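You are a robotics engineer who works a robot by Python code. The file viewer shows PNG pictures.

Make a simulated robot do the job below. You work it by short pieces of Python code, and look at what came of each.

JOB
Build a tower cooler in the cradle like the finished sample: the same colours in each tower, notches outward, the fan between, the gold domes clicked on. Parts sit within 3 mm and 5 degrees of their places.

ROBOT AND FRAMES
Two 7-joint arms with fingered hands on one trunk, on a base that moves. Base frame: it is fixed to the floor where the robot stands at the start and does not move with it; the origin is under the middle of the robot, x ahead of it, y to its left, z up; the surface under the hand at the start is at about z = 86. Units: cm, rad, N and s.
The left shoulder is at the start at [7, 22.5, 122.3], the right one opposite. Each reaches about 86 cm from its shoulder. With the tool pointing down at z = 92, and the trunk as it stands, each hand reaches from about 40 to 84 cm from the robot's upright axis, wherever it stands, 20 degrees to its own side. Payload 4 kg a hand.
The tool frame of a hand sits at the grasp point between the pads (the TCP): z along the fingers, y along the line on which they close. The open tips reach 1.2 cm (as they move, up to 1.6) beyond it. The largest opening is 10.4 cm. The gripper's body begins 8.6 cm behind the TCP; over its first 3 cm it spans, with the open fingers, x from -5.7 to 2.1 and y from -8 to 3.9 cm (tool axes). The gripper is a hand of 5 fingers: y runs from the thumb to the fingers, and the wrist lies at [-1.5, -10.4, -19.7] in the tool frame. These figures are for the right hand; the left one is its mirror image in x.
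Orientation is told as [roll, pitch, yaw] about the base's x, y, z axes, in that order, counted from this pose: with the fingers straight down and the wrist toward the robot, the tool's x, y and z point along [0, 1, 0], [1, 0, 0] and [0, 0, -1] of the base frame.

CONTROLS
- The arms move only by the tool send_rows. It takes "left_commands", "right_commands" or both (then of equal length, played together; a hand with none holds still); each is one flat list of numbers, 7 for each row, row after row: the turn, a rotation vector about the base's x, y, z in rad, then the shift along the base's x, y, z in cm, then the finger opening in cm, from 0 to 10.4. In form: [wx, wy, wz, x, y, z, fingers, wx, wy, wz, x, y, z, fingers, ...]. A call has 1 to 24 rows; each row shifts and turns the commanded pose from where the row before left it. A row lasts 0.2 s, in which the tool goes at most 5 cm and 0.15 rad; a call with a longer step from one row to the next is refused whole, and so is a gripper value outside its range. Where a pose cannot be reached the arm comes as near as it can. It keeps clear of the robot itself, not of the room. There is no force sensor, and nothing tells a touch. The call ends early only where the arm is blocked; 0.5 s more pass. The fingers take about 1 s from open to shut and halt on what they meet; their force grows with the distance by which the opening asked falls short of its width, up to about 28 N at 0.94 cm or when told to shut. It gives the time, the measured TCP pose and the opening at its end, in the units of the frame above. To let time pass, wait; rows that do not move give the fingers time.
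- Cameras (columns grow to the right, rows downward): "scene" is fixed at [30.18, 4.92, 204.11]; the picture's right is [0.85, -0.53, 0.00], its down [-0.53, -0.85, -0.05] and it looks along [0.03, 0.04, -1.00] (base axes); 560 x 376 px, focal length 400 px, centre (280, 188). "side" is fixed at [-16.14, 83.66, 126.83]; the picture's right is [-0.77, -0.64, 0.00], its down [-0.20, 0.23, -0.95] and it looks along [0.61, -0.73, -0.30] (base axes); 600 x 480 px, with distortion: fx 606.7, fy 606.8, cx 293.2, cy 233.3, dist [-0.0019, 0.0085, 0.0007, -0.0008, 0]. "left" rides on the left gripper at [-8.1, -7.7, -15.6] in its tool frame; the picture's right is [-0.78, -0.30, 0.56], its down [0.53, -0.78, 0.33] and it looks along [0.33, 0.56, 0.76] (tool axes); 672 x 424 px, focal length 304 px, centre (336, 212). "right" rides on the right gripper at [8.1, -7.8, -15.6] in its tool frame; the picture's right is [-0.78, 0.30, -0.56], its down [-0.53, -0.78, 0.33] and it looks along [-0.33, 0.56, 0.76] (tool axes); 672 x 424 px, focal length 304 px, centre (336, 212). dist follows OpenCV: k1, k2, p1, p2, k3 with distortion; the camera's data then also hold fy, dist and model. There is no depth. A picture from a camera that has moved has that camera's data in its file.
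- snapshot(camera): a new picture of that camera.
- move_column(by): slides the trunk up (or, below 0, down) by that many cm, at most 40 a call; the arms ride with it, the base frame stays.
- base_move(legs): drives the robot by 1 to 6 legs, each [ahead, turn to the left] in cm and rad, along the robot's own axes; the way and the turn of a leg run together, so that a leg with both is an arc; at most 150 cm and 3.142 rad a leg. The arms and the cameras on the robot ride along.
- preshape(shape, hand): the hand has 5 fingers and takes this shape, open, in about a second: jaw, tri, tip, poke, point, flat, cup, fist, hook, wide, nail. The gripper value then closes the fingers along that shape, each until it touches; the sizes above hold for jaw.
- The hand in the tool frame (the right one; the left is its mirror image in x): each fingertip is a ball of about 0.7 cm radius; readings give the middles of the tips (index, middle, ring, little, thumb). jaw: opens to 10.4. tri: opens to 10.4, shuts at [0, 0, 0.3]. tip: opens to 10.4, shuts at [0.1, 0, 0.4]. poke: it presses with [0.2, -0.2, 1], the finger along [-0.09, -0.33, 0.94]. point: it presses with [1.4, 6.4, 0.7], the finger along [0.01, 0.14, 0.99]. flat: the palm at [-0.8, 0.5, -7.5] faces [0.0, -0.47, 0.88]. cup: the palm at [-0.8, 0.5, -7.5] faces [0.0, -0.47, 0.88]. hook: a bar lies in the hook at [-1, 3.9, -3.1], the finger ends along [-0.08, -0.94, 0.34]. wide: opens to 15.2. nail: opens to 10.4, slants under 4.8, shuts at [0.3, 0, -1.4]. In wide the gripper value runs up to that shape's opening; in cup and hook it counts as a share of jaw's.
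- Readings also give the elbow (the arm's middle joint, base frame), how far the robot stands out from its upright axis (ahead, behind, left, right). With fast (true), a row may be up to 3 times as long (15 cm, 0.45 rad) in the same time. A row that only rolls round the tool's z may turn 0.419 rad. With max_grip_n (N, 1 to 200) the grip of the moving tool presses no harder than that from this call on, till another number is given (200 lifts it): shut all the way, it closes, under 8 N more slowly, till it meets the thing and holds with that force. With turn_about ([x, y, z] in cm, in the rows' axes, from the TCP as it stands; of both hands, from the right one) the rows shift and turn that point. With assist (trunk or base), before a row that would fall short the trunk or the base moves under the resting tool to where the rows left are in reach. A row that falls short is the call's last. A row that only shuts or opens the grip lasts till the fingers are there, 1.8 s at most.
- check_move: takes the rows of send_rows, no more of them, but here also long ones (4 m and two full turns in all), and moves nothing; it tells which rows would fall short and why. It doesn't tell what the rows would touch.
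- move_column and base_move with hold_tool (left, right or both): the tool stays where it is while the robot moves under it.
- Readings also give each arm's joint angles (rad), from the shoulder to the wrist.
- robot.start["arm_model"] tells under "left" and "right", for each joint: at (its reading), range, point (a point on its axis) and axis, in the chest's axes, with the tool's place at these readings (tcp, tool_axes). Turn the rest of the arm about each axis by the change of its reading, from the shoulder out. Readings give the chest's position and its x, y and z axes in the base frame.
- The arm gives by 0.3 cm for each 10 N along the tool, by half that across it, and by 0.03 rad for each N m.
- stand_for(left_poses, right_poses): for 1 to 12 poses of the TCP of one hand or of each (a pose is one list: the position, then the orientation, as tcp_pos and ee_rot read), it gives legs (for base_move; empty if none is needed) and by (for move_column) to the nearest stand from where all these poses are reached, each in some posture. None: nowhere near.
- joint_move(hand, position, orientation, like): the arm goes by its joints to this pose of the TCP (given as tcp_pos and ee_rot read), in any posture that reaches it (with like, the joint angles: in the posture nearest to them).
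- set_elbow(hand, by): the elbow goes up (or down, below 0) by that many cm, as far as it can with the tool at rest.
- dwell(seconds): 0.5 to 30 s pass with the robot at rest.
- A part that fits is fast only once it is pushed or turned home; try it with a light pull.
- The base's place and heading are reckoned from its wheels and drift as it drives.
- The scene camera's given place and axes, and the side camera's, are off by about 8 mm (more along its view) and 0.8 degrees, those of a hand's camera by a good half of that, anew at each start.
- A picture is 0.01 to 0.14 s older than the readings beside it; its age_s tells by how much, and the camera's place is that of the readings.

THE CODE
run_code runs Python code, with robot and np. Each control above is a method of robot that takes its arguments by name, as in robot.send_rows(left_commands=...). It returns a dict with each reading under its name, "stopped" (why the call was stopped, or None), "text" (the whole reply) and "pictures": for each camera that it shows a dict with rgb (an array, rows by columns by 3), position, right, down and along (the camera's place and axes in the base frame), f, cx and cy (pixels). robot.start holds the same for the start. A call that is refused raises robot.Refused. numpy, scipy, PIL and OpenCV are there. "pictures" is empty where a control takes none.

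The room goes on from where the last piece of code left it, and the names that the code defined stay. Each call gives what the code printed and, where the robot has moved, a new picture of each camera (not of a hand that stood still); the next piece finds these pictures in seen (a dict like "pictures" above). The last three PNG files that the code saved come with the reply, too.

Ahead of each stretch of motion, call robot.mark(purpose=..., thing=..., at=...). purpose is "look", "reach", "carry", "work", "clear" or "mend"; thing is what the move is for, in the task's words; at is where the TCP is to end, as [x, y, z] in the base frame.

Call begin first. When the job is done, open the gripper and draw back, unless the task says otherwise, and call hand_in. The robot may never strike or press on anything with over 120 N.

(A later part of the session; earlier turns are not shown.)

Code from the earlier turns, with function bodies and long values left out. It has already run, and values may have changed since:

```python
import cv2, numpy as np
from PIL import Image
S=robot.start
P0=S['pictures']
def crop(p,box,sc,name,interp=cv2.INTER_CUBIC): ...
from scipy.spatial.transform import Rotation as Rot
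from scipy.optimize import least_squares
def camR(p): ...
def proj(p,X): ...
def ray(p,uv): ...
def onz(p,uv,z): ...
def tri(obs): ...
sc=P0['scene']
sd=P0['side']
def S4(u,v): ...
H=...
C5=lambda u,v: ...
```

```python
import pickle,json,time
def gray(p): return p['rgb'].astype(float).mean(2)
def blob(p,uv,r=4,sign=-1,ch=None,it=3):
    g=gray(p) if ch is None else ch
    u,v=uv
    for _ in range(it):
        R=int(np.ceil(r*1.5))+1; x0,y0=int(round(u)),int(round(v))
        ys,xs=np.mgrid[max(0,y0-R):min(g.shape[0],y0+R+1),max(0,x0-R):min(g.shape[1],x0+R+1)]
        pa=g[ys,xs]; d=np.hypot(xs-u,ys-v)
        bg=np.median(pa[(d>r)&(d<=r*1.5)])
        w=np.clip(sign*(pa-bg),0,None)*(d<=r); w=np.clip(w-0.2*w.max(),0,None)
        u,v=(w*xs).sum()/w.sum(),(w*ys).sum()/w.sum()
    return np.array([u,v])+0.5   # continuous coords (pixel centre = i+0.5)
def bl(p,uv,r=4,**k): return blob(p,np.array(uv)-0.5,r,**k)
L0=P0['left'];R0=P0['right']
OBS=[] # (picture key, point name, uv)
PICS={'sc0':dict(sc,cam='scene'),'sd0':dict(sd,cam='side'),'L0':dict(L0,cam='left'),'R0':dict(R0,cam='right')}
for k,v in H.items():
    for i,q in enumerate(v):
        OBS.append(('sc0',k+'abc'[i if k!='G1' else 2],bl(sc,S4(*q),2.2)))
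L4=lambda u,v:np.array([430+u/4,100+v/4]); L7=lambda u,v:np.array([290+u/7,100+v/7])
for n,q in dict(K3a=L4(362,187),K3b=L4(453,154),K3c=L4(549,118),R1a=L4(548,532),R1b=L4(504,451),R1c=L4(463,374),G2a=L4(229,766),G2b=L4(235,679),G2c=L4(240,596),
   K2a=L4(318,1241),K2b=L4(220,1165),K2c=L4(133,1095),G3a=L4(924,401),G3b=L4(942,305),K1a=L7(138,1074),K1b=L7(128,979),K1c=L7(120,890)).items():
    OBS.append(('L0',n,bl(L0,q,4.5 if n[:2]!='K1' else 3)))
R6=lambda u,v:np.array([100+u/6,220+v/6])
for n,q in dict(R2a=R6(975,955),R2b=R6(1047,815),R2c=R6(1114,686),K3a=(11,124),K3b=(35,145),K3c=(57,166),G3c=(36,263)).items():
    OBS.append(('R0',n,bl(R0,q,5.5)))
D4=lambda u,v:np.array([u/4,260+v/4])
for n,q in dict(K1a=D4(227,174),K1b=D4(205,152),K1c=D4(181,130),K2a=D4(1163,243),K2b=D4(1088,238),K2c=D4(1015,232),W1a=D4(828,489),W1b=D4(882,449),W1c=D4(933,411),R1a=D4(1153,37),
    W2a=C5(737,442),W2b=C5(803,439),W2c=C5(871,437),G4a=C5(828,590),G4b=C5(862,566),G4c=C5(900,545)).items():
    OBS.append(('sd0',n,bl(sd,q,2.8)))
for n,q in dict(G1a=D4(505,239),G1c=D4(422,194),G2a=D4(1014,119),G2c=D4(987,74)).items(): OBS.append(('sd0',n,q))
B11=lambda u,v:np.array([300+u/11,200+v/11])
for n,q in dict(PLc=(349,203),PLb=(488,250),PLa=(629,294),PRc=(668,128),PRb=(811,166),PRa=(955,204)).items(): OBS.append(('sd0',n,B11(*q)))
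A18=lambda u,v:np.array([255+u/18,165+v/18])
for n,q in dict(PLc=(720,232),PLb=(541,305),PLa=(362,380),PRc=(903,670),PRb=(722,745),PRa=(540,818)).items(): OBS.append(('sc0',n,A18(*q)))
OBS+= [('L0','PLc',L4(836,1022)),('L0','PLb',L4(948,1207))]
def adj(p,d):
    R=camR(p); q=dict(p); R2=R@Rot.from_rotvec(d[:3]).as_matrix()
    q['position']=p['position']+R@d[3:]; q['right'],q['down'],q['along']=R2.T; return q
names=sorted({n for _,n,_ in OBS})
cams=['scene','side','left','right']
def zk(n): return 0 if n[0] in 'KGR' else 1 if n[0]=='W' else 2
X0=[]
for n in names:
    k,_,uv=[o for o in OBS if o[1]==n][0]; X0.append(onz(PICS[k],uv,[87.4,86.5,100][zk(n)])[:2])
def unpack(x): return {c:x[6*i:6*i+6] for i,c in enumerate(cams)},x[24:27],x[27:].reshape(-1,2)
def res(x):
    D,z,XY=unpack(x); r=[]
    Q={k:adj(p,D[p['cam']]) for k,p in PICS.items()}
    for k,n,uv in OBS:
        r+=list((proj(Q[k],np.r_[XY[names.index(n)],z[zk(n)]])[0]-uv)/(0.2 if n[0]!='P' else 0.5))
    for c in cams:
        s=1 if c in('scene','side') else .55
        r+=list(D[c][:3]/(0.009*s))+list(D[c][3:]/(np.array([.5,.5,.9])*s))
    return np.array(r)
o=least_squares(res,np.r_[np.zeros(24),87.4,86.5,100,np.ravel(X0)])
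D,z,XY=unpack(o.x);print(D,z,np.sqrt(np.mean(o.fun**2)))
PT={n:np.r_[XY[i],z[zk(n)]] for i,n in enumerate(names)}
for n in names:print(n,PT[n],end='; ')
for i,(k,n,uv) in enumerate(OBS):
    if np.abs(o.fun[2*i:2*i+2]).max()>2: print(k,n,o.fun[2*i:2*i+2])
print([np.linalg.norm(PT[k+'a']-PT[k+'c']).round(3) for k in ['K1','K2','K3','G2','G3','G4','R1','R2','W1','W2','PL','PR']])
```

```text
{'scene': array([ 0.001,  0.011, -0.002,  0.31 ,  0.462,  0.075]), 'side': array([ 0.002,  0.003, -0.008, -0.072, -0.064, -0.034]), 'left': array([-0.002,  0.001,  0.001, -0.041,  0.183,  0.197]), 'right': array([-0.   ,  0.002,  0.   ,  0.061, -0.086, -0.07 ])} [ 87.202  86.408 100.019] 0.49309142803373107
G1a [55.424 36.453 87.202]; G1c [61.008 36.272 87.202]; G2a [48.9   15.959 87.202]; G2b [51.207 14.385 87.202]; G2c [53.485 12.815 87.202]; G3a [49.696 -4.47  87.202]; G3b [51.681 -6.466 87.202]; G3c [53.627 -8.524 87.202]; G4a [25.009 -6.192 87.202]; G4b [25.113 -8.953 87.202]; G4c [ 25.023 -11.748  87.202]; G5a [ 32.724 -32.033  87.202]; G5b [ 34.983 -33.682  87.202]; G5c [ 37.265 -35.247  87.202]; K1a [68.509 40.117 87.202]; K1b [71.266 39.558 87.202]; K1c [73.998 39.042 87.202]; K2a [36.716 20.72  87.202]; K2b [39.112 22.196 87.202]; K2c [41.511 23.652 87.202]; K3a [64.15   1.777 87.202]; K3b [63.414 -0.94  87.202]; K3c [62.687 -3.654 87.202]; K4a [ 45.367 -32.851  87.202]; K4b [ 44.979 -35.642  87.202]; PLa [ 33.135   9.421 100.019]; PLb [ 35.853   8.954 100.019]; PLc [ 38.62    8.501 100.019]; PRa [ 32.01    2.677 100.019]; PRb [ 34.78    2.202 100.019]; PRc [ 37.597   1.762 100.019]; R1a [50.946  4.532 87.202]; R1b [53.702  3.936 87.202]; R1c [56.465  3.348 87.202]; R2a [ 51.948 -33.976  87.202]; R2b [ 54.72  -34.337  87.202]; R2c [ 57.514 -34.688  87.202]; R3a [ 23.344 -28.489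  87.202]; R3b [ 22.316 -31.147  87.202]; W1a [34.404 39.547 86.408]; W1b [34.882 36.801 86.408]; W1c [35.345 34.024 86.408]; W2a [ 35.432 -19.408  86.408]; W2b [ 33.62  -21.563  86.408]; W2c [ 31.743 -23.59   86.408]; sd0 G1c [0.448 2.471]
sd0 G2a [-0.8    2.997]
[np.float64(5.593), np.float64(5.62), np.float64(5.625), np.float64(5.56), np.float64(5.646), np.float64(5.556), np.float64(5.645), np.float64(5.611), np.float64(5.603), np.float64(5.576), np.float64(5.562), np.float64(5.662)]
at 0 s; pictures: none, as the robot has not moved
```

```python
AM=S['arm_model']
RT0=np.array([[0,1,0],[1,0,0],[0,0,-1.]]).T
def rpy2R(r): return Rot.from_euler('xyz',r).as_matrix()@RT0
def R2rpy(R): return Rot.from_matrix(R@RT0.T).as_euler('xyz')
def Ryaw(deg): return rpy2R([0,0,np.radians(deg)])
def rod(a,t):
    K=np.array([[0,-a[2],a[1]],[a[2],0,-a[0]],[-a[1],a[0],0]]); return np.eye(3)+np.sin(t)*K+(1-np.cos(t))*K@K
AMn={h:dict(at=np.array(m['at']),rg=np.array(m['range']),pt=np.array(m['point']),ax=np.array(m['axis'])/np.linalg.norm(m['axis'],axis=1)[:,None],tcp=np.array(m['tcp']),R=np.array(m['tool_axes']).T) for h,m in AM.items()}
def fk(h,q):
    m=AMn[h];R=np.eye(3);t=np.zeros(3);P=[];A=[]
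    for i in range(7):
        P.append(R@m['pt'][i]+t);A.append(R@m['ax'][i])
        Ri=rod(m['ax'][i],q[i]-m['at'][i]); t=t+R@(m['pt'][i]-Ri@m['pt'][i]); R=R@Ri
    return R@m['tcp']+t,R@m['R'],np.array(P),np.array(A)
def ik(h,p,R,q0,n=60,mar=0.03,cen=0.0):
    m=AMn[h];q=np.array(q0,float);lo,hi=m['rg'][:,0]+mar,m['rg'][:,1]-mar
    for it in range(n):
        t,Rc,P,A=fk(h,q); e=np.r_[(p-t)/20,Rot.from_matrix(R@Rc.T).as_rotvec()]
        if np.linalg.norm(e)<1e-3: break
        J=np.r_[np.cross(A,t-P).T/20,A.T]; w=np.ones(7)
        for _ in range(3):
            Jw=J*w; dq=w*(Jw.T@np.linalg.solve(Jw@Jw.T+1e-3*np.eye(6),e))
            bad=((q<=lo+1e-6)&(dq<0))|((q>=hi-1e-6)&(dq>0))
            if not bad.any():break
            w[bad]=0
        s=np.abs(dq).max(); q=np.clip(q+dq*min(1,0.4/max(s,1e-9)),lo,hi)
    return q,np.linalg.norm(e)
# closed-form scan of the elbow swivel: margins of elbow and wrist bend
def reach(h,p,R,chest=np.array([0,0,122.3]),head=0):
    sg=1 if h=='left' else -1; Rc=rod([0,0,1.],head)
    p=Rc.T@(np.array(p)-chest);R=Rc.T@R
    W=p+R@np.array([1.5*sg,-10.4,-19.7]); Sh=np.array([6.98,22.5*sg,0]); a7=R@np.array([0,0.602,0.7985])
    d=np.linalg.norm(W-Sh);l1,l2=33.06,31.06
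    if d>l1+l2-0.7 or d<22: return None,d
    u=(W-Sh)/d;a=(l1*l1-l2*l2+d*d)/(2*d);r=np.sqrt(l1*l1-a*a)
    e1=np.array([0,0,-1.]);e1-=u*(e1@u);e1/=np.linalg.norm(e1);e2=np.cross(u,e1)*sg
    out=[]
    for s in range(0,151,10):
        E=Sh+a*u+r*(np.cos(np.radians(s))*e1+np.sin(np.radians(s))*e2)
        f=(W-E)/l2; out.append((s,np.degrees(np.arccos(f@a7)),E+chest))
    return out,d
G={'K1':(71.3,39.6,-101),'K2':(39.1,22.2,-58.5),'K3':(63.4,-0.9,-15),'K4':(45,-35.6,-8),'G1':(58.2,36.4,-92),'G2':(51.2,14.4,55.6),'G3':(51.7,-6.5,-136),'G4':(25.1,-9,0),'G5':(35,-33.7,-125),
'R1':(53.7,3.9,-102),'R2':(54.7,-34.3,82.7),'R3':(22.3,-31.1,-21),'W1':(34.9,36.8,9.7),'W2':(33.6,-21.6,-41.4)}
def ask(h,pos,yaw):
    r=robot.stand_for(**{h+'_poses':[list(pos)+[0,0,float(np.radians((yaw+180)%360-180))]]})
    return r
print(ask('left',(35.85,8.95,95),-99.6))
for k,(x,y,yw) in G.items():
    for h in ['left','right']:
        if (h=='left' and y<-15) or (h=='right' and y>20): continue
        s=k+' '+h
        for dy in (0,180,90,-90):
            r=ask(h,(x,y,86.6),yw+dy); s+=' | %d: %s %s'%((yw+dy+180)%360-180,r.get('legs'),r.get('by'))
        print(s)
```

```text
{'stopped': None, 'text': 'legs: []\nby: 0.0', 'legs': [], 'by': 0.0, 'pictures': {}}
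K1 left | -101: [[0.0, 0.588], [27.04, 0.0], [0.0, -0.588]] 0.0 | 79: [[15.0, 0.0]] 0.0 | -11: [[0.0, 0.785], [10.61, 0.0], [0.0, -0.785]] 0.0 | 169: [[0.0, 0.321], [23.72, 0.0], [0.0, -0.583]] 0.0
K2 left | -58: [] 0.0 | 121: [] 0.0 | 31: [] 0.0 | -148: [] 0.0
K3 left | -15: [] -10.0 | 165: [[22.5, 0.0], [0.0, -0.262]] 0.0 | 75: [[15.0, 0.0]] -10.0 | -105: [[15.0, 0.0]] 0.0
K3 right | -15: [[7.5, 0.0]] 0.0 | 165: [[22.5, 0.0]] 0.0 | 75: [[7.5, 0.0]] 0.0 | -105: [[0.0, 0.464], [16.77, 0.0], [0.0, -0.464]] 0.0
K4 right | -8: [] 0.0 | 172: [] -10.0 | 82: [] 0.0 | -98: [] 0.0
G1 left | -92: [[0.0, 0.785], [10.61, 0.0], [0.0, -0.785]] 0.0 | 88: [] -10.0 | -2: [] 0.0 | 178: [[15.0, 0.0]] 0.0
G2 left | 55: [] 0.0 | -124: [[7.5, 0.0]] 0.0 | 145: [[7.5, 0.0]] 0.0 | -34: [] 0.0
G2 right | 55: [] 0.0 | -124: [[0.0, 0.785], [21.21, 0.0], [0.0, -0.785]] 0.0 | 145: [[0.0, 0.464], [16.77, 0.0], [0.0, -0.464]] 0.0 | -34: [[0.0, -1.571], [-7.5, 0.0], [0.0, 1.571]] -10.0
G3 left | -136: [[0.0, -0.785], [10.61, 0.0], [0.0, 0.785]] 0.0 | 44: [] -10.0 | -46: [] 0.0 | 134: [[0.0, -0.785], [10.61, 0.0], [0.0, 0.524]] 0.0
G3 right | -136: [[0.0, 0.785], [10.61, 0.0], [0.0, -0.785]] 0.0 | 44: [] 0.0 | -46: [] 0.0 | 134: [[7.5, 0.0]] 0.0
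G4 left | 0: [] 10.0 | -180: [] 0.0 | 90: [[-7.5, 0.0]] 0.0 | -90: [] 0.0
G4 right | 0: [] 10.0 | -180: [] 0.0 | 90: [] 0.0 | -90: [] 0.0
G5 right | -125: [] 0.0 | 55: [] 0.0 | -35: [] 0.0 | 145: [] 0.0
R1 left | -102: [] -10.0 | 78: [[7.5, 0.0]] 0.0 | -12: [] 0.0 | 168: [[15.0, 0.0]] 0.0
R1 right | -102: [[0.0, 0.785], [10.61, 0.0], [0.0, -0.785]] -10.0 | 78: [] 0.0 | -12: [] 0.0 | 168: [[0.0, 0.464], [16.77, 0.0], [0.0, -0.464]] 0.0
R2 right | 82: [[7.5, 0.0]] 0.0 | -97: [] 0.0 | 172: [[15.0, 0.0]] 0.0 | -7: [] 0.0
R3 right | -21: [] 10.0 | 159: [] 0.0 | 69: [] 0.0 | -111: [] 0.0
W1 left | 9: [] 0.0 | -170: [] 0.0 | 99: [] 0.0 | -80: [] 0.0
W2 right | -41: [] 0.0 | 138: [] 0.0 | 48: [] 0.0 | -131: [] 0.0
at 0 s; pictures: scene, side
```

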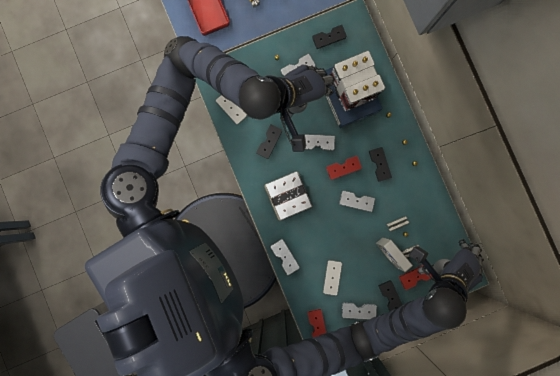

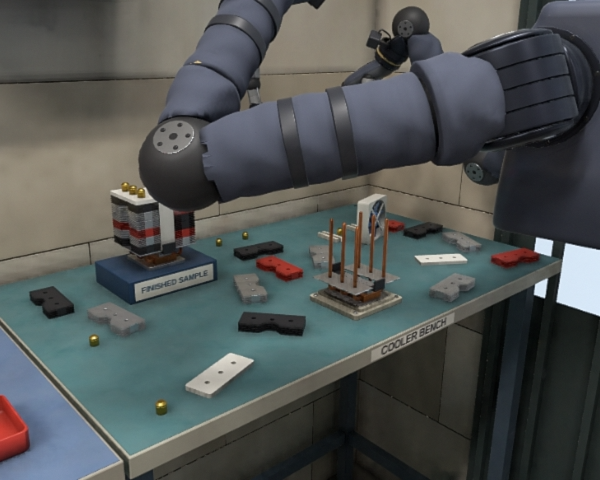

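```python
def summ(h,p,R,cz=122.3,bx=0,by=0,head=0):
    o,d=reach(h,p,R,np.array([bx,by,cz]),head)
    if o is None: return 'X d%.0f'%d
    ok=[s for s,b,E in o if b<113]
    return 'd%.0f b%.0f sw%s'%(d,min(b for s,b,E in o),(ok[0],ok[-1]) if ok else None)
for cz in (112.3,122.3):
  print('chest',cz)
  for k,(x,y,yw) in G.items():
    for h in ['left','right']:
        if (h=='left' and y<-15) or (h=='right' and y>20): continue
        print(k,h,' | '.join('%d: '%((yw+dy+180)%360-180)+summ(h,(x,y,86.4),Ryaw(yw+dy),cz) for dy in (0,180,90,-90)))
for cz in (112.3,122.3,132.3):
  print('chest',cz)
  for h in ['left','right']:
    for nm,p in (('L',(35.85,8.95)),('R',(34.8,2.2))):
      for zz in (94,104):
        print(h,nm,zz,' | '.join('%d: '%yw+summ(h,p+(zz,),Ryaw(yw),cz) for yw in (-99.6,80.4,-9.6)))
```

```text
chest 112.3
K1 left -101: X d73 | 79: d62 b69 sw(0, 150) | -11: d58 b29 sw(0, 150) | 169: X d76
K2 left -58: d30 b8 sw(20, 150) | 121: d38 b74 sw(100, 150) | 31: d24 b58 sw(80, 150) | -148: d42 b65 sw(70, 150)
K3 left -15: d51 b25 sw(0, 150) | 165: X d72 | 75: d62 b89 sw(0, 150) | -105: d62 b73 sw(0, 150)
K3 right -15: d52 b46 sw(0, 150) | 165: X d70 | 75: d57 b40 sw(0, 150) | -105: X d66
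K4 right -8: d31 b24 sw(0, 150) | 172: d51 b86 sw(100, 150) | 82: d45 b51 sw(40, 150) | -98: d39 b68 sw(100, 150)
G1 left -92: d59 b76 sw(30, 150) | 88: d50 b68 sw(0, 150) | -2: d44 b9 sw(0, 150) | 178: d63 b112 sw(140, 150)
G2 left 55: d41 b64 sw(90, 150) | -124: d52 b66 sw(40, 150) | 145: d54 b93 sw(110, 150) | -34: d37 b8 sw(0, 150)
G2 right 55: d49 b11 sw(0, 150) | -124: X d68 | 145: d63 b88 sw(0, 150) | -34: d55 b71 sw(0, 150)
G3 left -136: d58 b73 sw(20, 150) | 44: d51 b71 sw(80, 150) | -46: d44 b11 sw(0, 150) | 134: X d64
G3 right -136: d57 b97 sw(110, 150) | 44: d40 b5 sw(0, 150) | -46: d43 b64 sw(80, 150) | 134: d54 b71 sw(40, 150)
G4 left 0: d32 b63 sw(90, 150) | -180: d44 b58 sw(50, 150) | 90: d46 b81 sw(100, 150) | -90: d29 b13 sw(0, 150)
G4 right 0: X d16 | -180: d33 b51 sw(60, 150) | 90: X d21 | -90: d30 b66 sw(100, 150)
G5 right -125: d33 b70 sw(110, 150) | 55: d32 b21 sw(30, 150) | -35: X d21 | 145: d41 b68 sw(80, 150)
R1 left -102: d51 b48 sw(10, 150) | 78: d52 b81 sw(100, 150) | -12: d40 b30 sw(0, 150) | 168: d61 b104 sw(110, 150)
R1 right -102: d60 b100 sw(110, 150) | 78: d49 b25 sw(0, 150) | -12: d46 b50 sw(0, 150) | 168: d63 b103 sw(70, 150)
R2 right 82: d53 b60 sw(30, 150) | -97: d48 b73 sw(90, 150) | 172: d60 b102 sw(110, 150) | -7: d40 b18 sw(0, 150)
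R3 right -21: X d10 | 159: d28 b56 sw(80, 150) | 69: d24 b24 sw(40, 150) | -111: X d19
W1 left 9: d23 b30 sw(10, 150) | -170: d42 b75 sw(90, 150) | 99: d29 b66 sw(100, 150) | -80: d38 b44 sw(40, 150)
W2 right -41: X d20 | 138: d36 b53 sw(60, 150) | 48: d23 b8 sw(20, 150) | -131: d34 b70 sw(100, 150)
chest 122.3
K1 left -101: X d75 | 79: d63 b65 sw(0, 150) | -11: d60 b25 sw(0, 150) | 169: X d77
K2 left -58: d34 b3 sw(0, 150) | 121: d41 b66 sw(90, 150) | 31: d28 b64 sw(0, 150) | -148: d45 b57 sw(60, 150)
K3 left -15: d53 b22 sw(0, 150) | 165: X d73 | 75: X d64 | -105: X d64
K3 right -15: d54 b42 sw(0, 150) | 165: X d72 | 75: d59 b37 sw(0, 150) | -105: X d68
K4 right -8: d35 b32 sw(0, 150) | 172: d53 b79 sw(90, 150) | 82: d48 b44 sw(20, 150) | -98: d41 b64 sw(90, 150)
G1 left -92: d61 b73 sw(0, 150) | 88: d52 b63 sw(0, 150) | -2: d47 b9 sw(0, 150) | 178: X d65
G2 left 55: d43 b60 sw(0, 150) | -124: d54 b61 sw(30, 150) | 145: d57 b86 sw(90, 150) | -34: d40 b16 sw(0, 150)
G2 right 55: d51 b6 sw(0, 150) | -124: X d69 | 145: X d65 | -34: d57 b65 sw(0, 150)
G3 left -136: d60 b70 sw(0, 150) | 44: d53 b65 sw(0, 150) | -46: d47 b12 sw(0, 150) | 134: X d65
G3 right -136: d59 b91 sw(90, 150) | 44: d42 b12 sw(0, 150) | -46: d46 b60 sw(0, 150) | 134: d56 b66 sw(30, 150)
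G4 left 0: d35 b61 sw(0, 150) | -180: d47 b50 sw(40, 150) | 90: d48 b73 sw(90, 150) | -90: d33 b23 sw(0, 150)
G4 right 0: X d22 | -180: d36 b40 sw(60, 150) | 90: d26 b16 sw(0, 150) | -90: d33 b57 sw(90, 150)
G5 right -125: d37 b63 sw(100, 150) | 55: d35 b12 sw(10, 150) | -35: d26 b64 sw(0, 150) | 145: d44 b59 sw(70, 150)
R1 left -102: d54 b43 sw(0, 150) | 78: d54 b75 sw(80, 150) | -12: d43 b32 sw(0, 150) | 168: d63 b101 sw(80, 150)
R1 right -102: d62 b95 sw(80, 150) | 78: d51 b19 sw(0, 150) | -12: d48 b47 sw(0, 150) | 168: X d65
R2 right 82: d55 b55 sw(0, 150) | -97: d50 b67 sw(0, 150) | 172: d62 b97 sw(90, 150) | -7: d42 b22 sw(0, 150)
R3 right -21: X d18 | 159: d32 b45 sw(70, 150) | 69: d28 b12 sw(30, 150) | -111: d24 b61 sw(100, 150)
W1 left 9: d28 b42 sw(0, 150) | -170: d44 b66 sw(80, 150) | 99: d33 b63 sw(90, 150) | -80: d41 b36 sw(30, 150)
W2 right -41: d25 b71 sw(0, 150) | 138: d39 b44 sw(50, 150) | 48: d28 b18 sw(0, 150) | -131: d37 b61 sw(90, 150)
chest 112.3
left L 94 -99: d32 b31 sw(30, 150) | 80: d35 b79 sw(110, 150) | -9: X d22
left L 104 -99: d34 b47 sw(40, 150) | 80: d37 b92 sw(130, 150) | -9: d24 b42 sw(80, 150)
left R 94 -99: d33 b25 sw(30, 150) | 80: d39 b83 sw(110, 150) | -9: d25 b49 sw(80, 150)
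left R 104 -99: d35 b40 sw(40, 150) | 80: d41 b95 sw(130, 150) | -9: d27 b50 sw(90, 150)
right L 94 -99: d51 b96 sw(120, 150) | 80: d35 b8 sw(20, 150) | -9: d37 b63 sw(90, 150)
right L 104 -99: d52 b108 sw(140, 150) | 80: d37 b24 sw(30, 150) | -9: d38 b70 sw(100, 150)
right R 94 -99: d45 b89 sw(110, 150) | 80: d31 b7 sw(30, 150) | -9: d30 b61 sw(100, 150)
right R 104 -99: d46 b102 sw(130, 150) | 80: d33 b24 sw(40, 150) | -9: d32 b67 sw(100, 150)
chest 122.3
left L 94 -99: d33 b19 sw(20, 150) | 80: d36 b70 sw(100, 150) | -9: d23 b55 sw(0, 150)
left L 104 -99: d32 b31 sw(30, 150) | 80: d35 b79 sw(110, 150) | -9: X d22
left R 94 -99: d34 b12 sw(20, 150) | 80: d40 b73 sw(100, 150) | -9: d26 b55 sw(0, 150)
left R 104 -99: d33 b25 sw(30, 150) | 80: d39 b83 sw(110, 150) | -9: d25 b49 sw(80, 150)
right L 94 -99: d52 b86 sw(100, 150) | 80: d36 b6 sw(0, 150) | -9: d38 b60 sw(80, 150)
right L 104 -99: d51 b96 sw(120, 150) | 80: d35 b8 sw(20, 150) | -9: d37 b63 sw(90, 150)
right R 94 -99: d46 b79 sw(100, 150) | 80: d32 b8 sw(0, 150) | -9: d32 b60 sw(80, 150)
right R 104 -99: d45 b89 sw(110, 150) | 80: d31 b7 sw(30, 150) | -9: d30 b61 sw(100, 150)
chest 132.3
left L 94 -99: d37 b11 sw(10, 150) | 80: d39 b63 sw(90, 150) | -9: d28 b63 sw(0, 150)
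left L 104 -99: d33 b19 sw(20, 150) | 80: d36 b70 sw(100, 150) | -9: d23 b55 sw(0, 150)
left R 94 -99: d38 b6 sw(0, 150) | 80: d43 b66 sw(90, 150) | -9: d31 b61 sw(0, 150)
left R 104 -99: d34 b12 sw(20, 150) | 80: d40 b73 sw(100, 150) | -9: d26 b55 sw(0, 150)
right L 94 -99: d54 b80 sw(90, 150) | 80: d40 b12 sw(0, 150) | -9: d41 b58 sw(0, 150)
right L 104 -99: d52 b86 sw(100, 150) | 80: d36 b6 sw(0, 150) | -9: d38 b60 sw(80, 150)
right R 94 -99: d49 b72 sw(90, 150) | 80: d36 b15 sw(0, 150) | -9: d36 b60 sw(0, 150)
right R 104 -99: d46 b79 sw(100, 150) | 80: d32 b8 sw(0, 150) | -9: d32 b60 sw(80, 150)
at 0 s; pictures: none, as the robot has not moved
```

```python
Q={k:adj(p,D[p['cam']]) for k,p in PICS.items()}
crop(sc,(380,220,560,376),7,'a.png')
crop(sd,(330,0,600,330),4,'b.png')
crop(R0,(200,100,672,424),3,'c.png')
for n,q in dict(c1=(580,255),c2=(717,205),c3=(780,355),c4=(640,410)).items(): print('sample top',onz(Q['sc0'],S4(*q),102.5))
print(tri([(Q['sc0'],S4(701,238)),(Q['sd0'],(80+317/7,160+165/7)),(Q['L0'],L7(195,430))]))
for q in [(605,508),(768,435),(545,390)]: print('ped',onz(Q['sc0'],S4(*q),89.5))
for q in [(347,228),(795,458),(860,567),(898,653),(862,937)]: print('dome',onz(Q['sc0'],S4(*q),86.8))
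print('dome',onz(Q['sd0'],(161.3,407.5),86.6))
print('fan',tri([(Q['sc0'],S4(803,955)),(Q['R0'],R6(310,613)),(Q['sd0'],C5(388,160))]))
print('fan',tri([(Q['sc0'],S4(888,1065)),(Q['R0'],R6(912,775)),(Q['sd0'],C5(478,119))]))
print('fan',tri([(Q['R0'],R6(857,955)),(Q['sd0'],C5(533,125))]))
print('fan',tri([(Q['R0'],R6(220,815)),(Q['sd0'],C5(445,170))]))
for n,q in dict(PLc=(330,850),PLb=(462,905),PLa=(603,962)).items():
    d=ray(Q['sd0'],B11(*q));c=Q['sd0']['position'];t=(PT[n][:2]-c[:2])@d[:2]/(d[:2]@d[:2]);print(n,'foot',c+t*d)
```

```text
sample top [ 63.117  28.006 102.5  ]
sample top [ 72.459  26.092 102.5  ]
sample top [ 70.581  15.625 102.5  ]
sample top [ 60.946  17.385 102.5  ]
(array([ 70.05 ,  24.665, 103.55 ]), [array([ 0.1, -0.4]), array([0.9, 0.6]), array([-0.6, -0.3])])
ped [58.853 14.337 89.5  ]
ped [71.808 12.572 89.5  ]
ped [59.802 23.951 89.5  ]
dome [54.5   42.595 86.8  ]
dome [73.56  10.246 86.8  ]
dome [73.225  0.826 86.8  ]
dome [72.126 -6.041 86.8  ]
dome [ 58.471 -22.154  86.8  ]
dome [34.119 46.865 86.6  ]
fan (array([ 52.366, -19.403,  94.918]), [array([0.2, 0.8]), array([-1.7, -1.8]), array([-0.1,  0.1])])
fan (array([ 53.497, -28.548,  94.837]), [array([ 0.6, -0.3]), array([-1.1, -0.6]), array([1. , 0.1])])
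fan (array([ 51.028, -28.923,  94.927]), [array([-0.2, -1.4]), array([ 0.5, -0. ])])
fan (array([ 49.81 , -19.986,  94.848]), [array([ 0. , -1.1]), array([0.3, 0. ])])
PLc foot [38.62   8.501 90.005]
PLb foot [35.871  8.967 90.003]
PLa foot [33.091  9.392 90.001]
at 0 s; pictures: a.png, b.png, c.png
```

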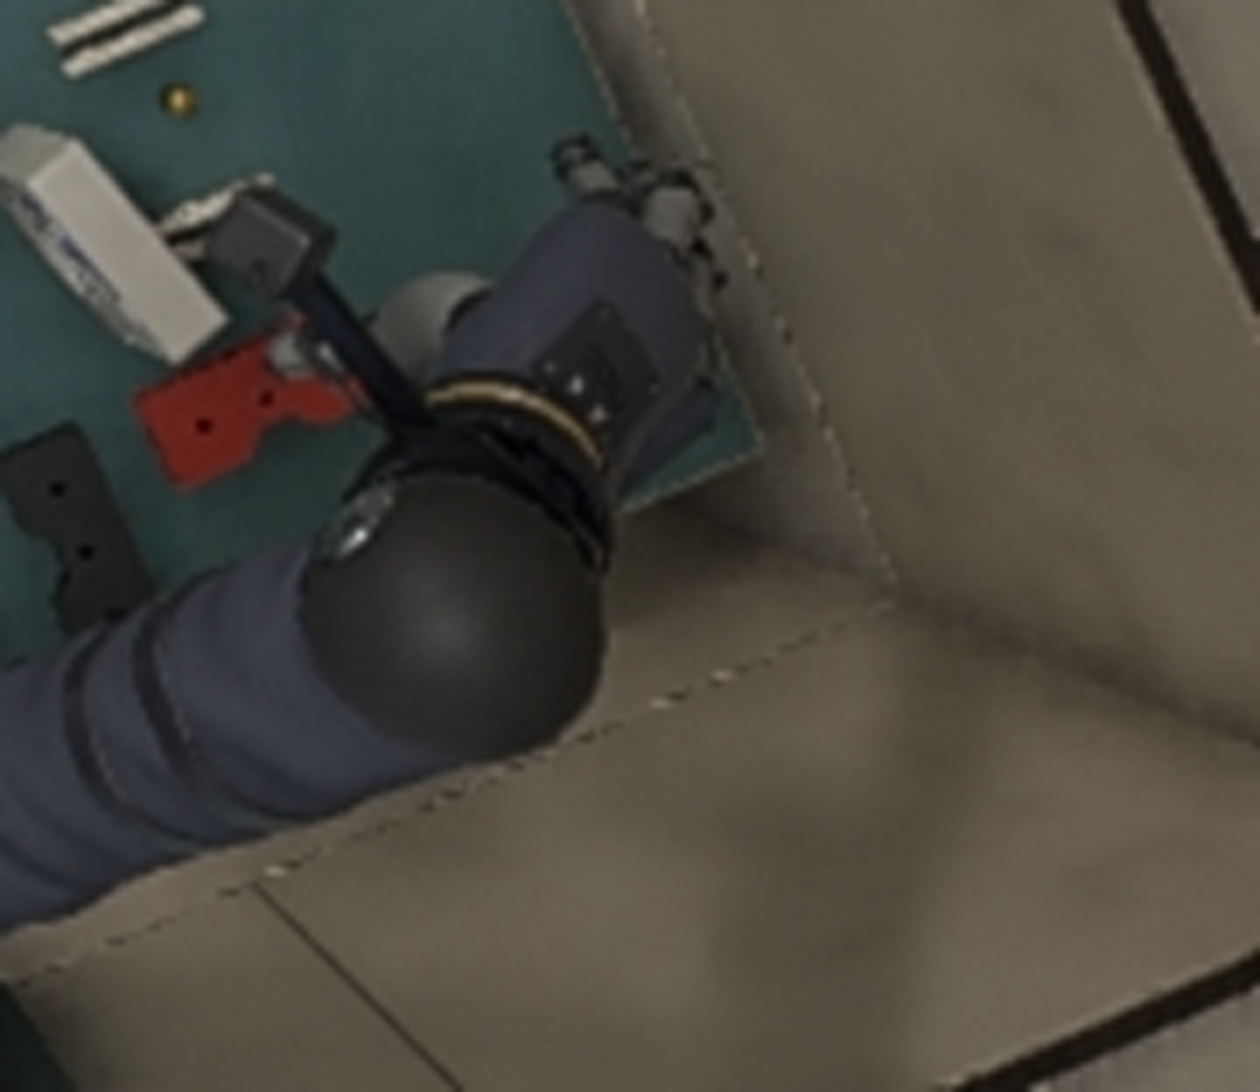

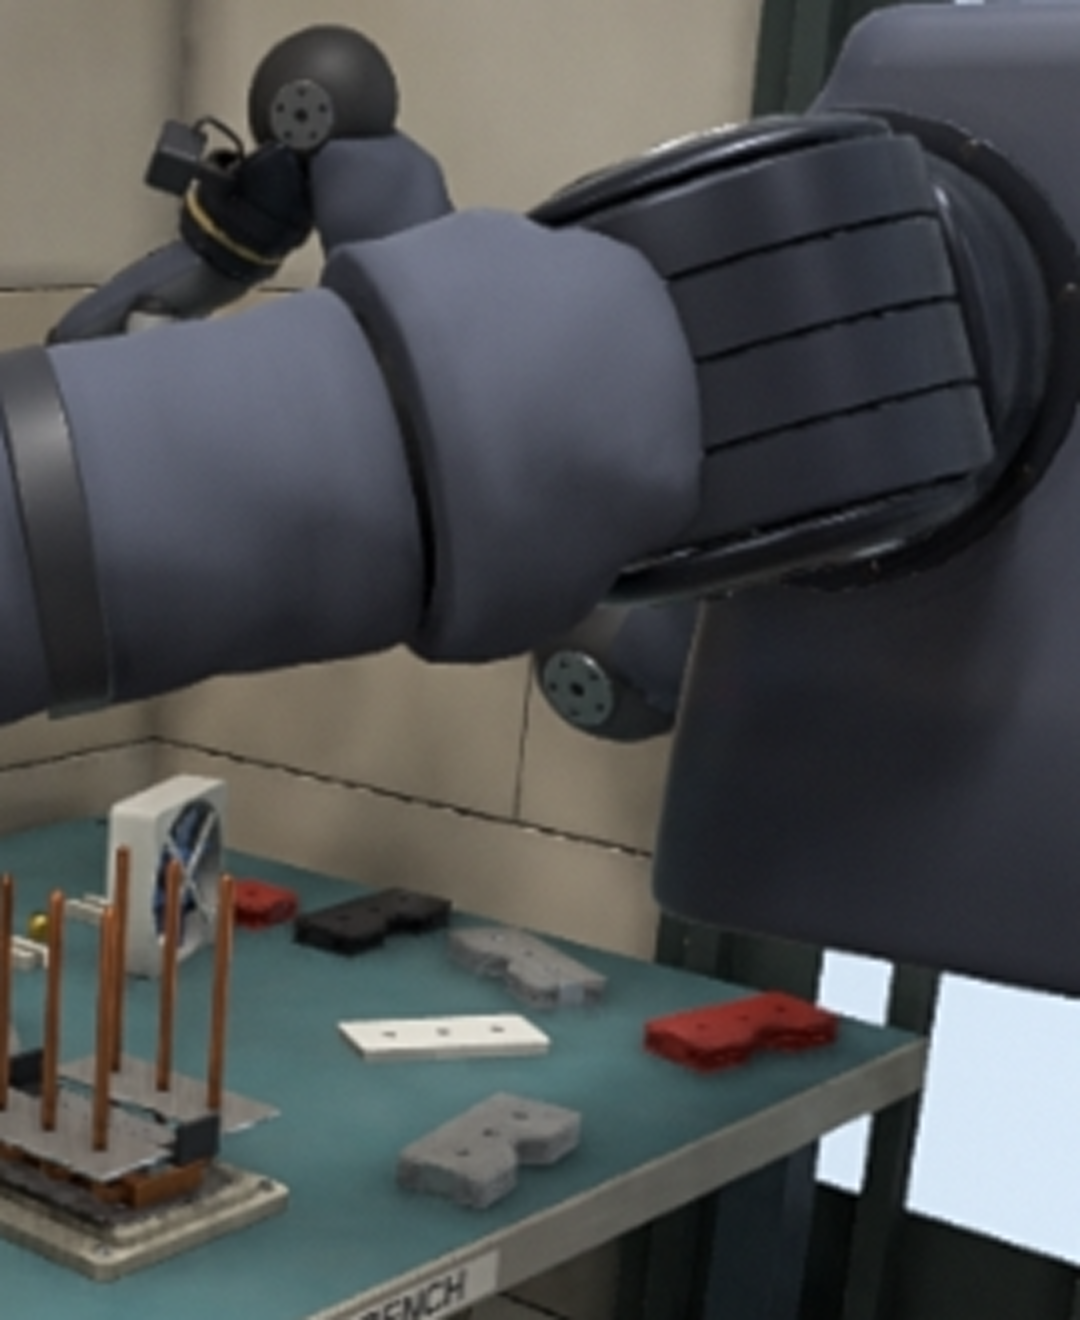

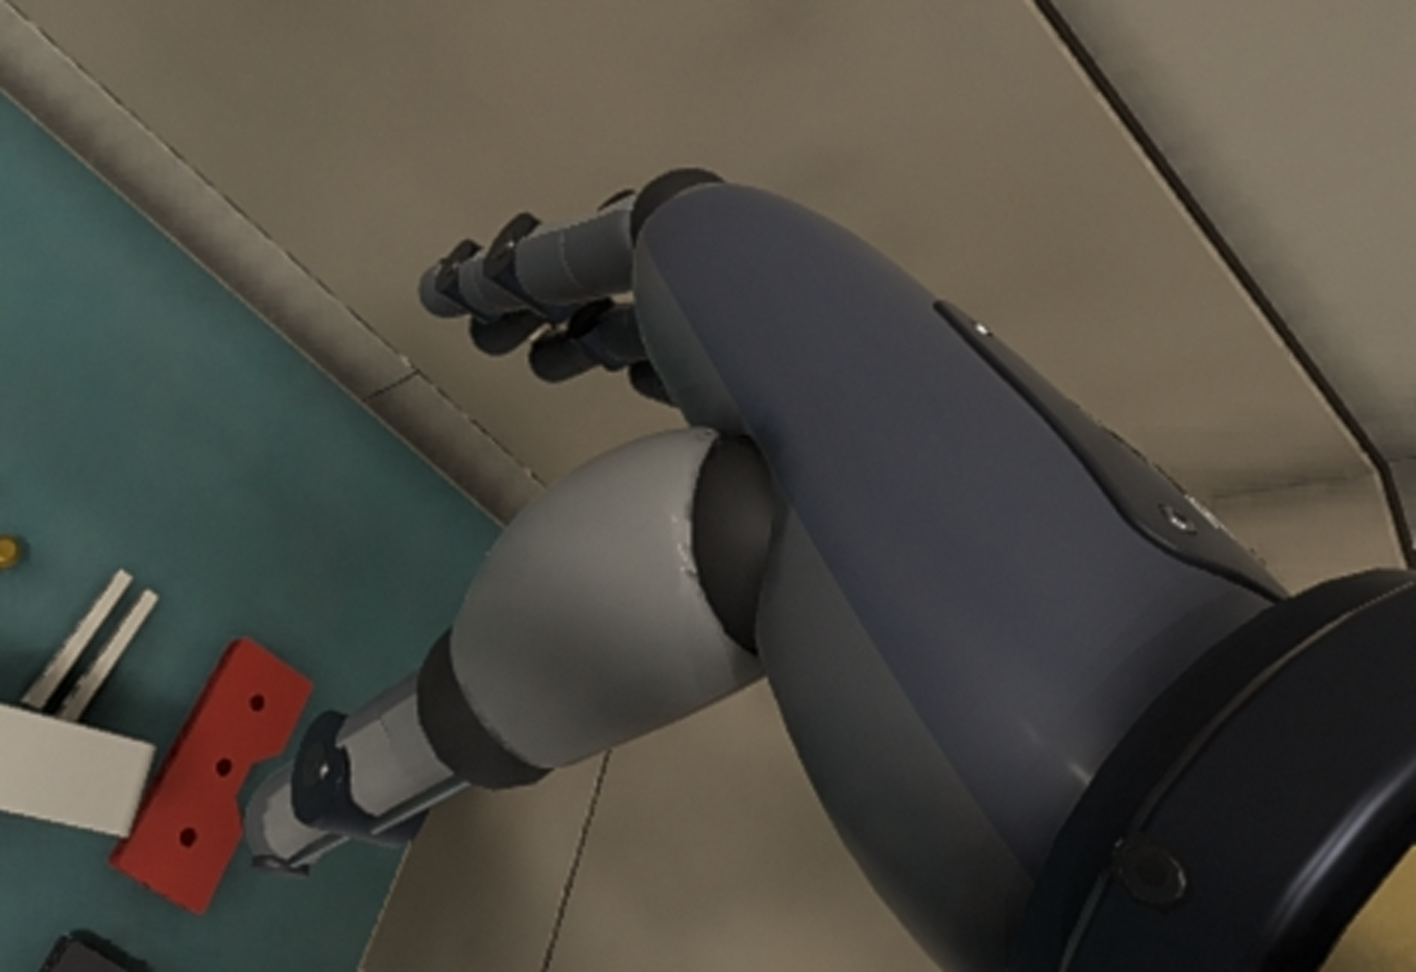

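```python
print('wall corner',tri([(Q['sc0'],(508.6,305)),(Q['sd0'],(368.8,184.5))]))
print('wall seam',tri([(Q['sc0'],(380+255/7,220+885/7)),(Q['sd0'],(330+518/4,822/4))]))
pR=np.array(S['right_tcp_pos']);RR=rpy2R(S['right_ee_rot'])
def toolplane(pic,pT,RT,uv,x):
    c=RT.T@(pic['position']-pT);d=RT.T@ray(pic,uv);return c+d*(x-c[0])/d[0]
C3=lambda u,v:np.array([200+u/3,100+v/3])
for n,q,x in [('tip',(443,290),.5),('dip',(462,270),.5),('pip',(517,260),.5),('mcp',(680,225),.5),('thumbtip',(280,825),0),('ip',(335,770),0),('tmcp',(475,710),0),('tcmc',(740,540),0)]:
    print(n,toolplane(R0,pR,RR,C3(*q),x))
print(proj(R0,pR+np.array(S['right_fingertips'])@RR.T)*3-[600,300])
```

```text
wall corner (array([ 71.75 , -53.813,  89.808]), [array([ 0.1, -0.1]), array([0.1, 0. ])])
wall seam (array([ 43.231, -49.463,  89.833]), [array([ 0., -0.]), array([-0.1,  0. ])])
tip [0.5   5.969 0.952]
dip [0.5   6.308 0.318]
pip [ 0.5    5.327 -2.111]
mcp [ 0.5    3.496 -6.964]
thumbtip [ 0.    -6.194  0.732]
ip [ 0.    -5.239 -0.542]
tmcp [ 0.    -4.3   -4.017]
tcmc [ 0.    -2.345 -8.434]
[[456.55  285.143]
 [503.154 320.489]
 [564.611 348.888]
 [660.499 366.268]
 [297.011 805.161]]
at 0 s; pictures: none, as the robot has not moved
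```

```python
CMD={h:[np.array(S[h+'_tcp_pos'],float),Ryaw(0),10.4] for h in ('left','right')}
def longrows(h,poses,start=None):
    p,R,g=start or CMD[h]; rows=[]
    for p2,R2 in poses:
        rows+=list(Rot.from_matrix(R2@R.T).as_rotvec())+list(np.array(p2)-p)+[g]; p,R=np.array(p2,float),R2
    return [float(v) for v in rows]
def chk(h,poses):
    r=robot.check_move(**{h+'_commands':longrows(h,poses)}); return r
r=chk('left',[((39.1,22.2,98),Ryaw(-58.5)),((39.1,22.2,86.4),Ryaw(-58.5)),((37,15,103),Ryaw(-80)),((35.85,8.95,103),Ryaw(-99.6)),((35.85,8.95,93),Ryaw(-99.6))]);print(r)
print(chk('right',[((30,-12,100),Ryaw(0)),((25.1,-9,86.4),Ryaw(0))])['text'])
print(chk('right',[((25,-28,100),Ryaw(-20)),((22.3,-31.1,86.4),Ryaw(-21))])['text'])
print(chk('right',[((54.7,-34.3,100),Ryaw(82)),((54.7,-34.3,86.4),Ryaw(82))])['text'])
print(chk('right',[((35,-33.7,100),Ryaw(55)),((35,-33.7,86.4),Ryaw(55))])['text'])
print(chk('right',[((34.8,2.2,103),Ryaw(80)),((34.8,2.2,93),Ryaw(80))])['text'])
print(chk('left',[((71.3,39.6,110),Ryaw(-11)),((71.3,39.6,86.4),Ryaw(-11))])['text'])
print(chk('left',[((58.2,36.4,110),Ryaw(-92)),((58.2,36.4,86.4),Ryaw(-92))])['text'])
print(chk('left',[((51.7,-6.5,100),Ryaw(-136)),((51.7,-6.5,86.4),Ryaw(-136))])['text'])
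import inspect
print([a for a in dir(robot) if not a.startswith('_')])
```

```text
{'stopped': None, 'text': 'every row is in reach\nleft fingertips at the last pose, as now bent (base frame): [[34.3, 3.5, 92.7], [36.0, 3.1, 92.6], [37.6, 2.7, 93.0], [39.2, 2.7, 94.9], [36.8, 14.9, 92.8]]', 'every row is in reach': '', 'left fingertips at the last pose, as now bent (base frame)': [[34.3, 3.5, 92.7], [36.0, 3.1, 92.6], [37.6, 2.7, 93.0], [39.2, 2.7, 94.9], [36.8, 14.9, 92.8]], 'pictures': {}}
right hand would fall short: row 1, 2 (row 1: joint 4, 6 at its end (1 is at the shoulder); short by 12.8 cm and 0.0 rad; the last pose is in reach with the trunk moved by 10.0 cm; with assist the robot looks for a place from which the rows are in reach)
right fingertips at the last pose, as now bent (base frame): [[30.9, -8.3, 86.1], [31.0, -10.0, 86.0], [31.0, -11.7, 86.4], [30.8, -13.2, 88.3], [19.2, -8.9, 86.2]]
right hand would fall short: row 1, 2 (row 1: joint 4, 6 at its end (1 is at the shoulder); short by 16.5 cm and 0.175 rad; the last pose is in reach with the trunk moved by 10.0 cm; with assist the robot looks for a place from which the rows are in reach)
right fingertips at the last pose, as now bent (base frame): [[28.0, -32.6, 86.1], [27.4, -34.2, 86.0], [26.8, -35.8, 86.4], [26.1, -37.1, 88.3], [16.8, -28.9, 86.2]]
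every row is in reach
right fingertips at the last pose, as now bent (base frame): [[54.9, -28.4, 86.1], [56.6, -28.5, 86.0], [58.3, -28.8, 86.4], [59.8, -29.2, 88.3], [53.9, -40.1, 86.2]]
every row is in reach
right fingertips at the last pose, as now bent (base frame): [[37.9, -28.5, 86.1], [39.3, -29.4, 86.0], [40.7, -30.4, 86.4], [41.8, -31.4, 88.3], [31.6, -38.5, 86.2]]
every row is in reach
right fingertips at the last pose, as now bent (base frame): [[35.2, 8.1, 92.7], [36.9, 7.9, 92.6], [38.6, 7.6, 93.0], [40.1, 7.1, 94.9], [33.8, -3.5, 92.8]]
every row is in reach
left fingertips at the last pose, as now bent (base frame): [[76.9, 38.0, 86.1], [77.3, 39.7, 86.0], [77.7, 41.3, 86.4], [77.7, 42.9, 88.3], [65.5, 40.9, 86.2]]
every row is in reach
left fingertips at the last pose, as now bent (base frame): [[57.4, 30.8, 86.1], [59.1, 30.6, 86.0], [60.8, 30.4, 86.4], [62.3, 30.7, 88.3], [58.4, 42.4, 86.2]]
every row is in reach
left fingertips at the last pose, as now bent (base frame): [[47.1, -10.0, 86.1], [48.2, -11.3, 86.0], [49.4, -12.5, 86.4], [50.6, -13.4, 88.3], [56.0, -2.3, 86.2]]
['Refused', 'start']
at 0 s; pictures: scene, side
```

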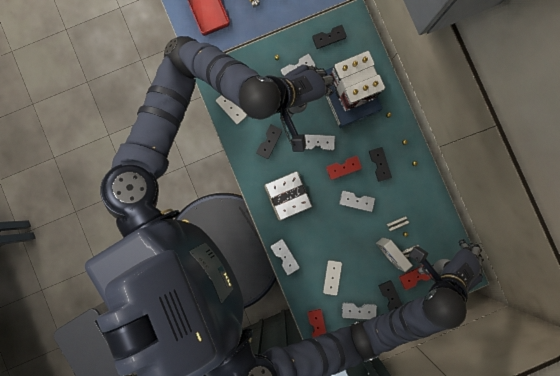

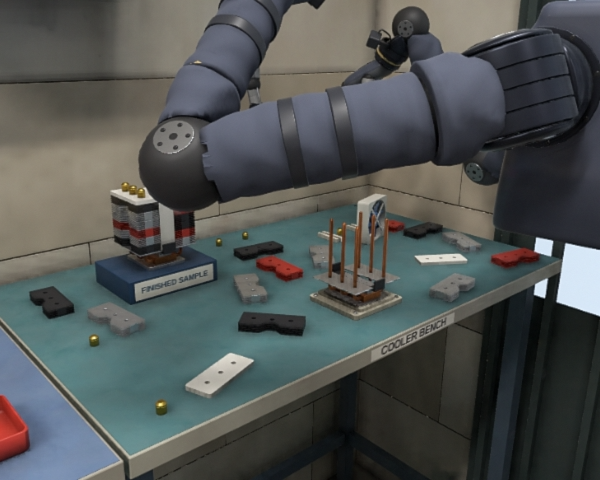

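```python
def walld(p): return (np.array(p)[...,:2]-np.array([43.2,-49.5]))@np.array([0.151,0.9885])
def okset(h,p,yaw,cz,b):
    sg=1 if h=='left' else -1
    ch=np.array([b[0],b[1],cz]);hd=np.radians(b[2]);Rc=rod([0,0,1.],hd)
    o,d=reach(h,p,Ryaw(yaw),ch,hd)
    if o is None: return 'X%.0f'%d
    s=''
    for sw,bend,E in o[:13]:
        El=E-ch; Ew=Rc@El+ch; u=(El-[6.98,22.5*sg,0])/33.06
        c='o'
        if walld(Ew)<9: c='W'
        if Ew[2]<96 : c='T'
        if u[1]*sg<-0.38: c='j'
        if bend>113: c='b'
        s+=c
    return s
need=[('right','place',(34.8,2.2,93),80),('right','placeHi',(34.8,2.2,103),80),('right','G2',(51.2,14.4,86.4),55),('right','G5rev',(35,-33.7,86.4),55),('right','G5',(35,-33.7,86.4),-125),('right','G4',(25,-9,86.4),0),('right','R3',(22.3,-31.1,86.4),-21),('right','R3hi',(26,-25,100),-5),
('right','R2',(54.7,-34.3,86.4),82),('right','K4',(45,-35.6,86.4),-8),('right','K3',(63.4,-1,86.4),-15),('right','W2',(33.6,-21.6,86.4),48),('right','fan',(51.7,-24.2,94),8),('right','D3',(72,-6,86.4),10),('right','D2',(73.2,.8,86.4),10),('right','D1',(73.6,10.2,86.4),40),
('left','place',(35.9,9,93),-99),('left','K1',(71.3,39.6,86.4),-101),('left','K1e',(71.3,39.6,86.4),-11),('left','G3',(51.7,-6.5,86.4),-136),('left','G1',(58.2,36.4,86.4),-92),('left','G4',(25,-9,86.4),0),('left','K2',(39,22,86.4),-58)]
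for b in [(0,0,0),(0,8,-9),(4,12,-9),(-6,8,-9)]:
    print(b)
    for h,n,p,yw in need: print('  ',h[0],n.ljust(8),'  '.join(okset(h,p,yw,cz,b).ljust(13) for cz in (114,122,130,138)))
```

```text
(0, 0, 0)
   r place    bbTTTToooWooo  TTTToooWWoooo  ooooooWWWoooo  ooooooWWooooo
   r placeHi  bbbbooooooWWo  bboooooooWooo  ooooooooWWooo  ooooooWWWoooo
   r G2       jTTTToooooooo  TTooooooooooo  ooooooooooooo  ooooooooooooo
   r G5rev    bbbTTTWWWWWWW  bTTTTWWWWWWWW  oooWWWWWWWWWW  ooooWWWWWWWWW
   r G5       bbbbbbbbbbWWW  bbbbbbbbbbWWW  bbbbbbbbWWWWW  obbbbbWWWWWWW
   r G4       X16            X21            WWWWWWWoooooo  WWWWWWWoooooo
   r R3       X11            X18            jjooooWWWWWWW  jjoooooWWWWWW
   r R3hi     X11            X9             X14            X20          
   r R2       bbTTWWWWWWWWW  oooWWWWWWWWWW  oooWWWWWWWWWW  oooooWWWWWWWW
   r K4       TTTTTTWWWWWWW  TTTTTWWWWWWWW  oooWWWWWWWWWW  ooooWWWWWWWWW
   r K3       TTTTToooooooo  ooooooooooooo  ooooooooooooo  ooooooooooooo
   r W2       bbTTTTTWWWWWW  TTTTTWWWWWWWW  oooWWWWWWWWWW  ooooWWWWWWWWW
   r fan      TTTTTWWWWWWWW  TTTTWWWWWWWWW  oooWWWWWWWWWW  ooooWWWWWWWWW
   r D3       TTooooooooooo  ooooooooooooo  ooooooooooooo  X65          
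   r D2       ooooooooooooo  ooooooooooooo  X64            X68          
   r D1       X65            X67            X69            X72          
   l place    bbbTTTooooooo  bbTTooooooooo  boooooooooooo  ooooooooooooo
   l K1       X73            X75            X77            X80          
   l K1e      ooooooooooooo  ooooooooooooo  ooooooooooooo  X66          
   l G3       bbooooooooooo  ooooooooooooo  ooooooooooooo  X66          
   l G1       bbooooooooooo  ooooooooooooo  ooooooooooooo  X67          
   l G4       bbbbbbbbboojj  TTbbbbbbooojj  oooooooooojjj  oooooooooojjj
   l K2       bbTTTTToooooo  TTTTToooooooo  ooooooooooooo  ooooooooooooo
(0, 8, -9)
   r place    bbTTTTooWWWoo  bTTTooooWWooo  ooooooooooooo  ooooooooooooo
   r placeHi  bbbToooooWWoo  bbboooooWWWoo  boooooooWWooo  ooooooooWoooo
   r G2       TTTTToooooooo  TTToooooooooo  ooooooooooooo  ooooooooooooo
   r G5rev    bbbTTTWWWWWWW  bbTTWWWWWWWWW  oooooWWWWWWWW  oooooWWWWWWWW
   r G5       bbbbbbbbbbWWW  bbbbbbbbbWWWW  bbbbbbbbWWWWW  ooooooWWWWWWW
   r G4       X15            X20            oooWWWWWWWooo  oooWWWWWWWooo
   r R3       X18            TTTTTooWWWWWW  ooooooooWWWWW  ooooooooWWWWW
   r R3hi     X17            X16            X19            ooooooWWWWWWW
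   r R2       booooWWWWWWWW  oooooooWWWWWW  X64            X67          
   r K4       TTTTTTWWWWWWW  TTTTTWWWWWWWW  oooooWWWWWWWW  oooooWWWWWWWW
   r K3       TTTTToooooooo  ooooooooooooo  ooooooooooooo  ooooooooooooo
   r W2       bbTTTTTWWWWWW  TTTTTWWWWWWWW  oooooWWWWWWWW  ooooooWWWWWWW
   r fan      TTTTTWWWWWWWW  TTTooWWWWWWWW  oooooWWWWWWWW  ooooooWWWWWWW
   r D3       ooooooooooooo  ooooooooooooo  X64            X67          
   r D2       ooooooooooooo  ooooooooooooo  X66            X69          
   r D1       X66            X68            X70            X73          
   l place    bbbTTTooooooo  bbTTooooooooo  ooooooooooooo  ooooooooooooo
   l K1       X68            X69            X72            X75          
   l K1e      TTTTooooooooo  ooooooooooooo  ooooooooooooo  ooooooooooooo
   l G3       boooooooooooo  ooooooooooooo  ooooooooooooo  X66          
   l G1       bbbTooooooooo  boooooooooooo  ooooooooooooo  ooooooooooooo
   l G4       bbbbbbbbbojjj  Tbbbbbbboojjj  ooooooooojjjj  ooooooooojjjj
   l K2       bTTTTTToooooo  TTTTToooooooo  ooooooooooooo  ooooooooooooo
(4, 12, -9)
   r place    bbbTTTooWWooo  bTTTToooWWooo  ooooooooooooo  ooooooooooooo
   r placeHi  bbbboooooWWoo  bbboooooWWWoo  bbooooooWWooo  ooooooooooooo
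   r G2       TTTTTTooooooo  TTTTooooooooo  ooooooooooooo  ooooooooooooo
   r G5rev    bbbTTTWWWWWWW  bbTToWWWWWWWW  boooooWWWWWWW  oooooooWWWWWW
   r G5       bbbbbbbbbbWWW  bbbbbbbbbWWWW  obbbbbbbWWWWW  ooooooooWWWWW
   r G4       X11            X17            oooooWWWWWWoo  oooooWWWWWWoo
   r R3       X20            TTTTToooooWWW  ooooooooooWWW  oooooooooooWW
   r R3hi     X17            X17            X19            oooooooooWWWW
   r R2       bbbooooWWWWWW  oooooooooWWoo  ooooooooooooo  X66          
   r K4       TTTTTTWWWWWWW  TTTTTWWWWWWWW  ooooooWWWWWWW  oooooooWWWWWW
   r K3       TTTTToooooooo  TTToooooooooo  ooooooooooooo  ooooooooooooo
   r W2       bbbTTTTWWWWWW  bTTTToWWWWWWW  oooooooWWWWWW  oooooooWWWWWW
   r fan      TTTTTWWWWWWWW  TTTToWWWWWWWW  ooooooWWWWWWW  oooooooWWWWWW
   r D3       TTTTooooooooo  ooooooooooooo  ooooooooooooo  ooooooooooooo
   r D2       TTooooooooooo  ooooooooooooo  ooooooooooooo  X65          
   r D1       ooooooooooooo  ooooooooooooo  X65            X69          
   l place    bbbTTTooooooo  bTTTooooooooo  ooooooooooooo  ooooooooooooo
   l K1       ooooooooooooo  X65            X67            X70          
   l K1e      TTTTToooooooo  TTooooooooooo  ooooooooooooo  ooooooooooooo
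   l G3       TTooooooooooo  ooooooooooooo  ooooooooooooo  X65          
   l G1       bbbTToooooooo  bbToooooooooo  ooooooooooooo  ooooooooooooo
   l G4       bbbbbbbbbjjjj  jbbbbbbbjjjjj  oooooojjjjjjj  oooooojjjjjjj
   l K2       X22            TTTTToooooooo  ooooooooooooo  ooooooooooooo
(-6, 8, -9)
   r place    bbTTToooooooo  TTTTooooooooo  ooooooooooooo  ooooooooooooo
   r placeHi  bbboooooooooo  bbooooooooooo  boooooooooooo  ooooooooooooo
   r G2       jTTTooooooooo  ooooooooooooo  ooooooooooooo  ooooooooooooo
   r G5rev    bbTTTTWWWWWWW  bTTTWWWWWWWWW  ooooWWWWWWWWW  oooooWWWWWWWW
   r G5       bbbbbbbbbbWWW  bbbbbbbbbWWWW  bbbbbbbWWWWWW  ooooooooWWWoo
   r G4       X20            TTTTTWWWWWWWo  ooooWWWWWWWoo  ooooWWWWWWWoo
   r R3       X21            TTTTTWWWWWWWW  ooooooWWWWWWW  ooooooWWWWWWW
   r R3hi     X22            X21            ooooWWWWWWWWW  oooooWWWWWWWW
   r R2       X65            X66            X69            X72          
   r K4       TTTTTTWWWWWWW  TTTTWWWWWWWWW  oooooWWWWWWWW  oooooWWWWWWWW
   r K3       ooooooooooooo  ooooooooooooo  ooooooooooooo  X66          
   r W2       bTTTTTWWWWWWW  TTTTTWWWWWWWW  oooooWWWWWWWW  oooooWWWWWWWW
   r fan      TTTToWWWWWWWW  TooooWWWWWWWW  oooooWWWWWWWW  ooooooWWWWWWW
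   r D3       X65            X67            X69            X72          
   r D2       X68            X69            X71            X74          
   r D1       X72            X73            X75            X78          
   l place    bbbTToooooooo  bTTTooooooooo  ooooooooooooo  ooooooooooooo
   l K1       X74            X75            X77            X80          
   l K1e      ooooooooooooo  ooooooooooooo  ooooooooooooo  X67          
   l G3       X64            X65            X67            X71          
   l G1       boooooooooooo  ooooooooooooo  ooooooooooooo  X67          
   l G4       bbbbbbbbboooo  TTTbbbooooooj  ooooooooooojj  ooooooooooojj
   l K2       bTTTTTooooooo  TTTTToooooooo  ooooooooooooo  ooooooooooooo
at 0 s; pictures: none, as the robot has not moved
```

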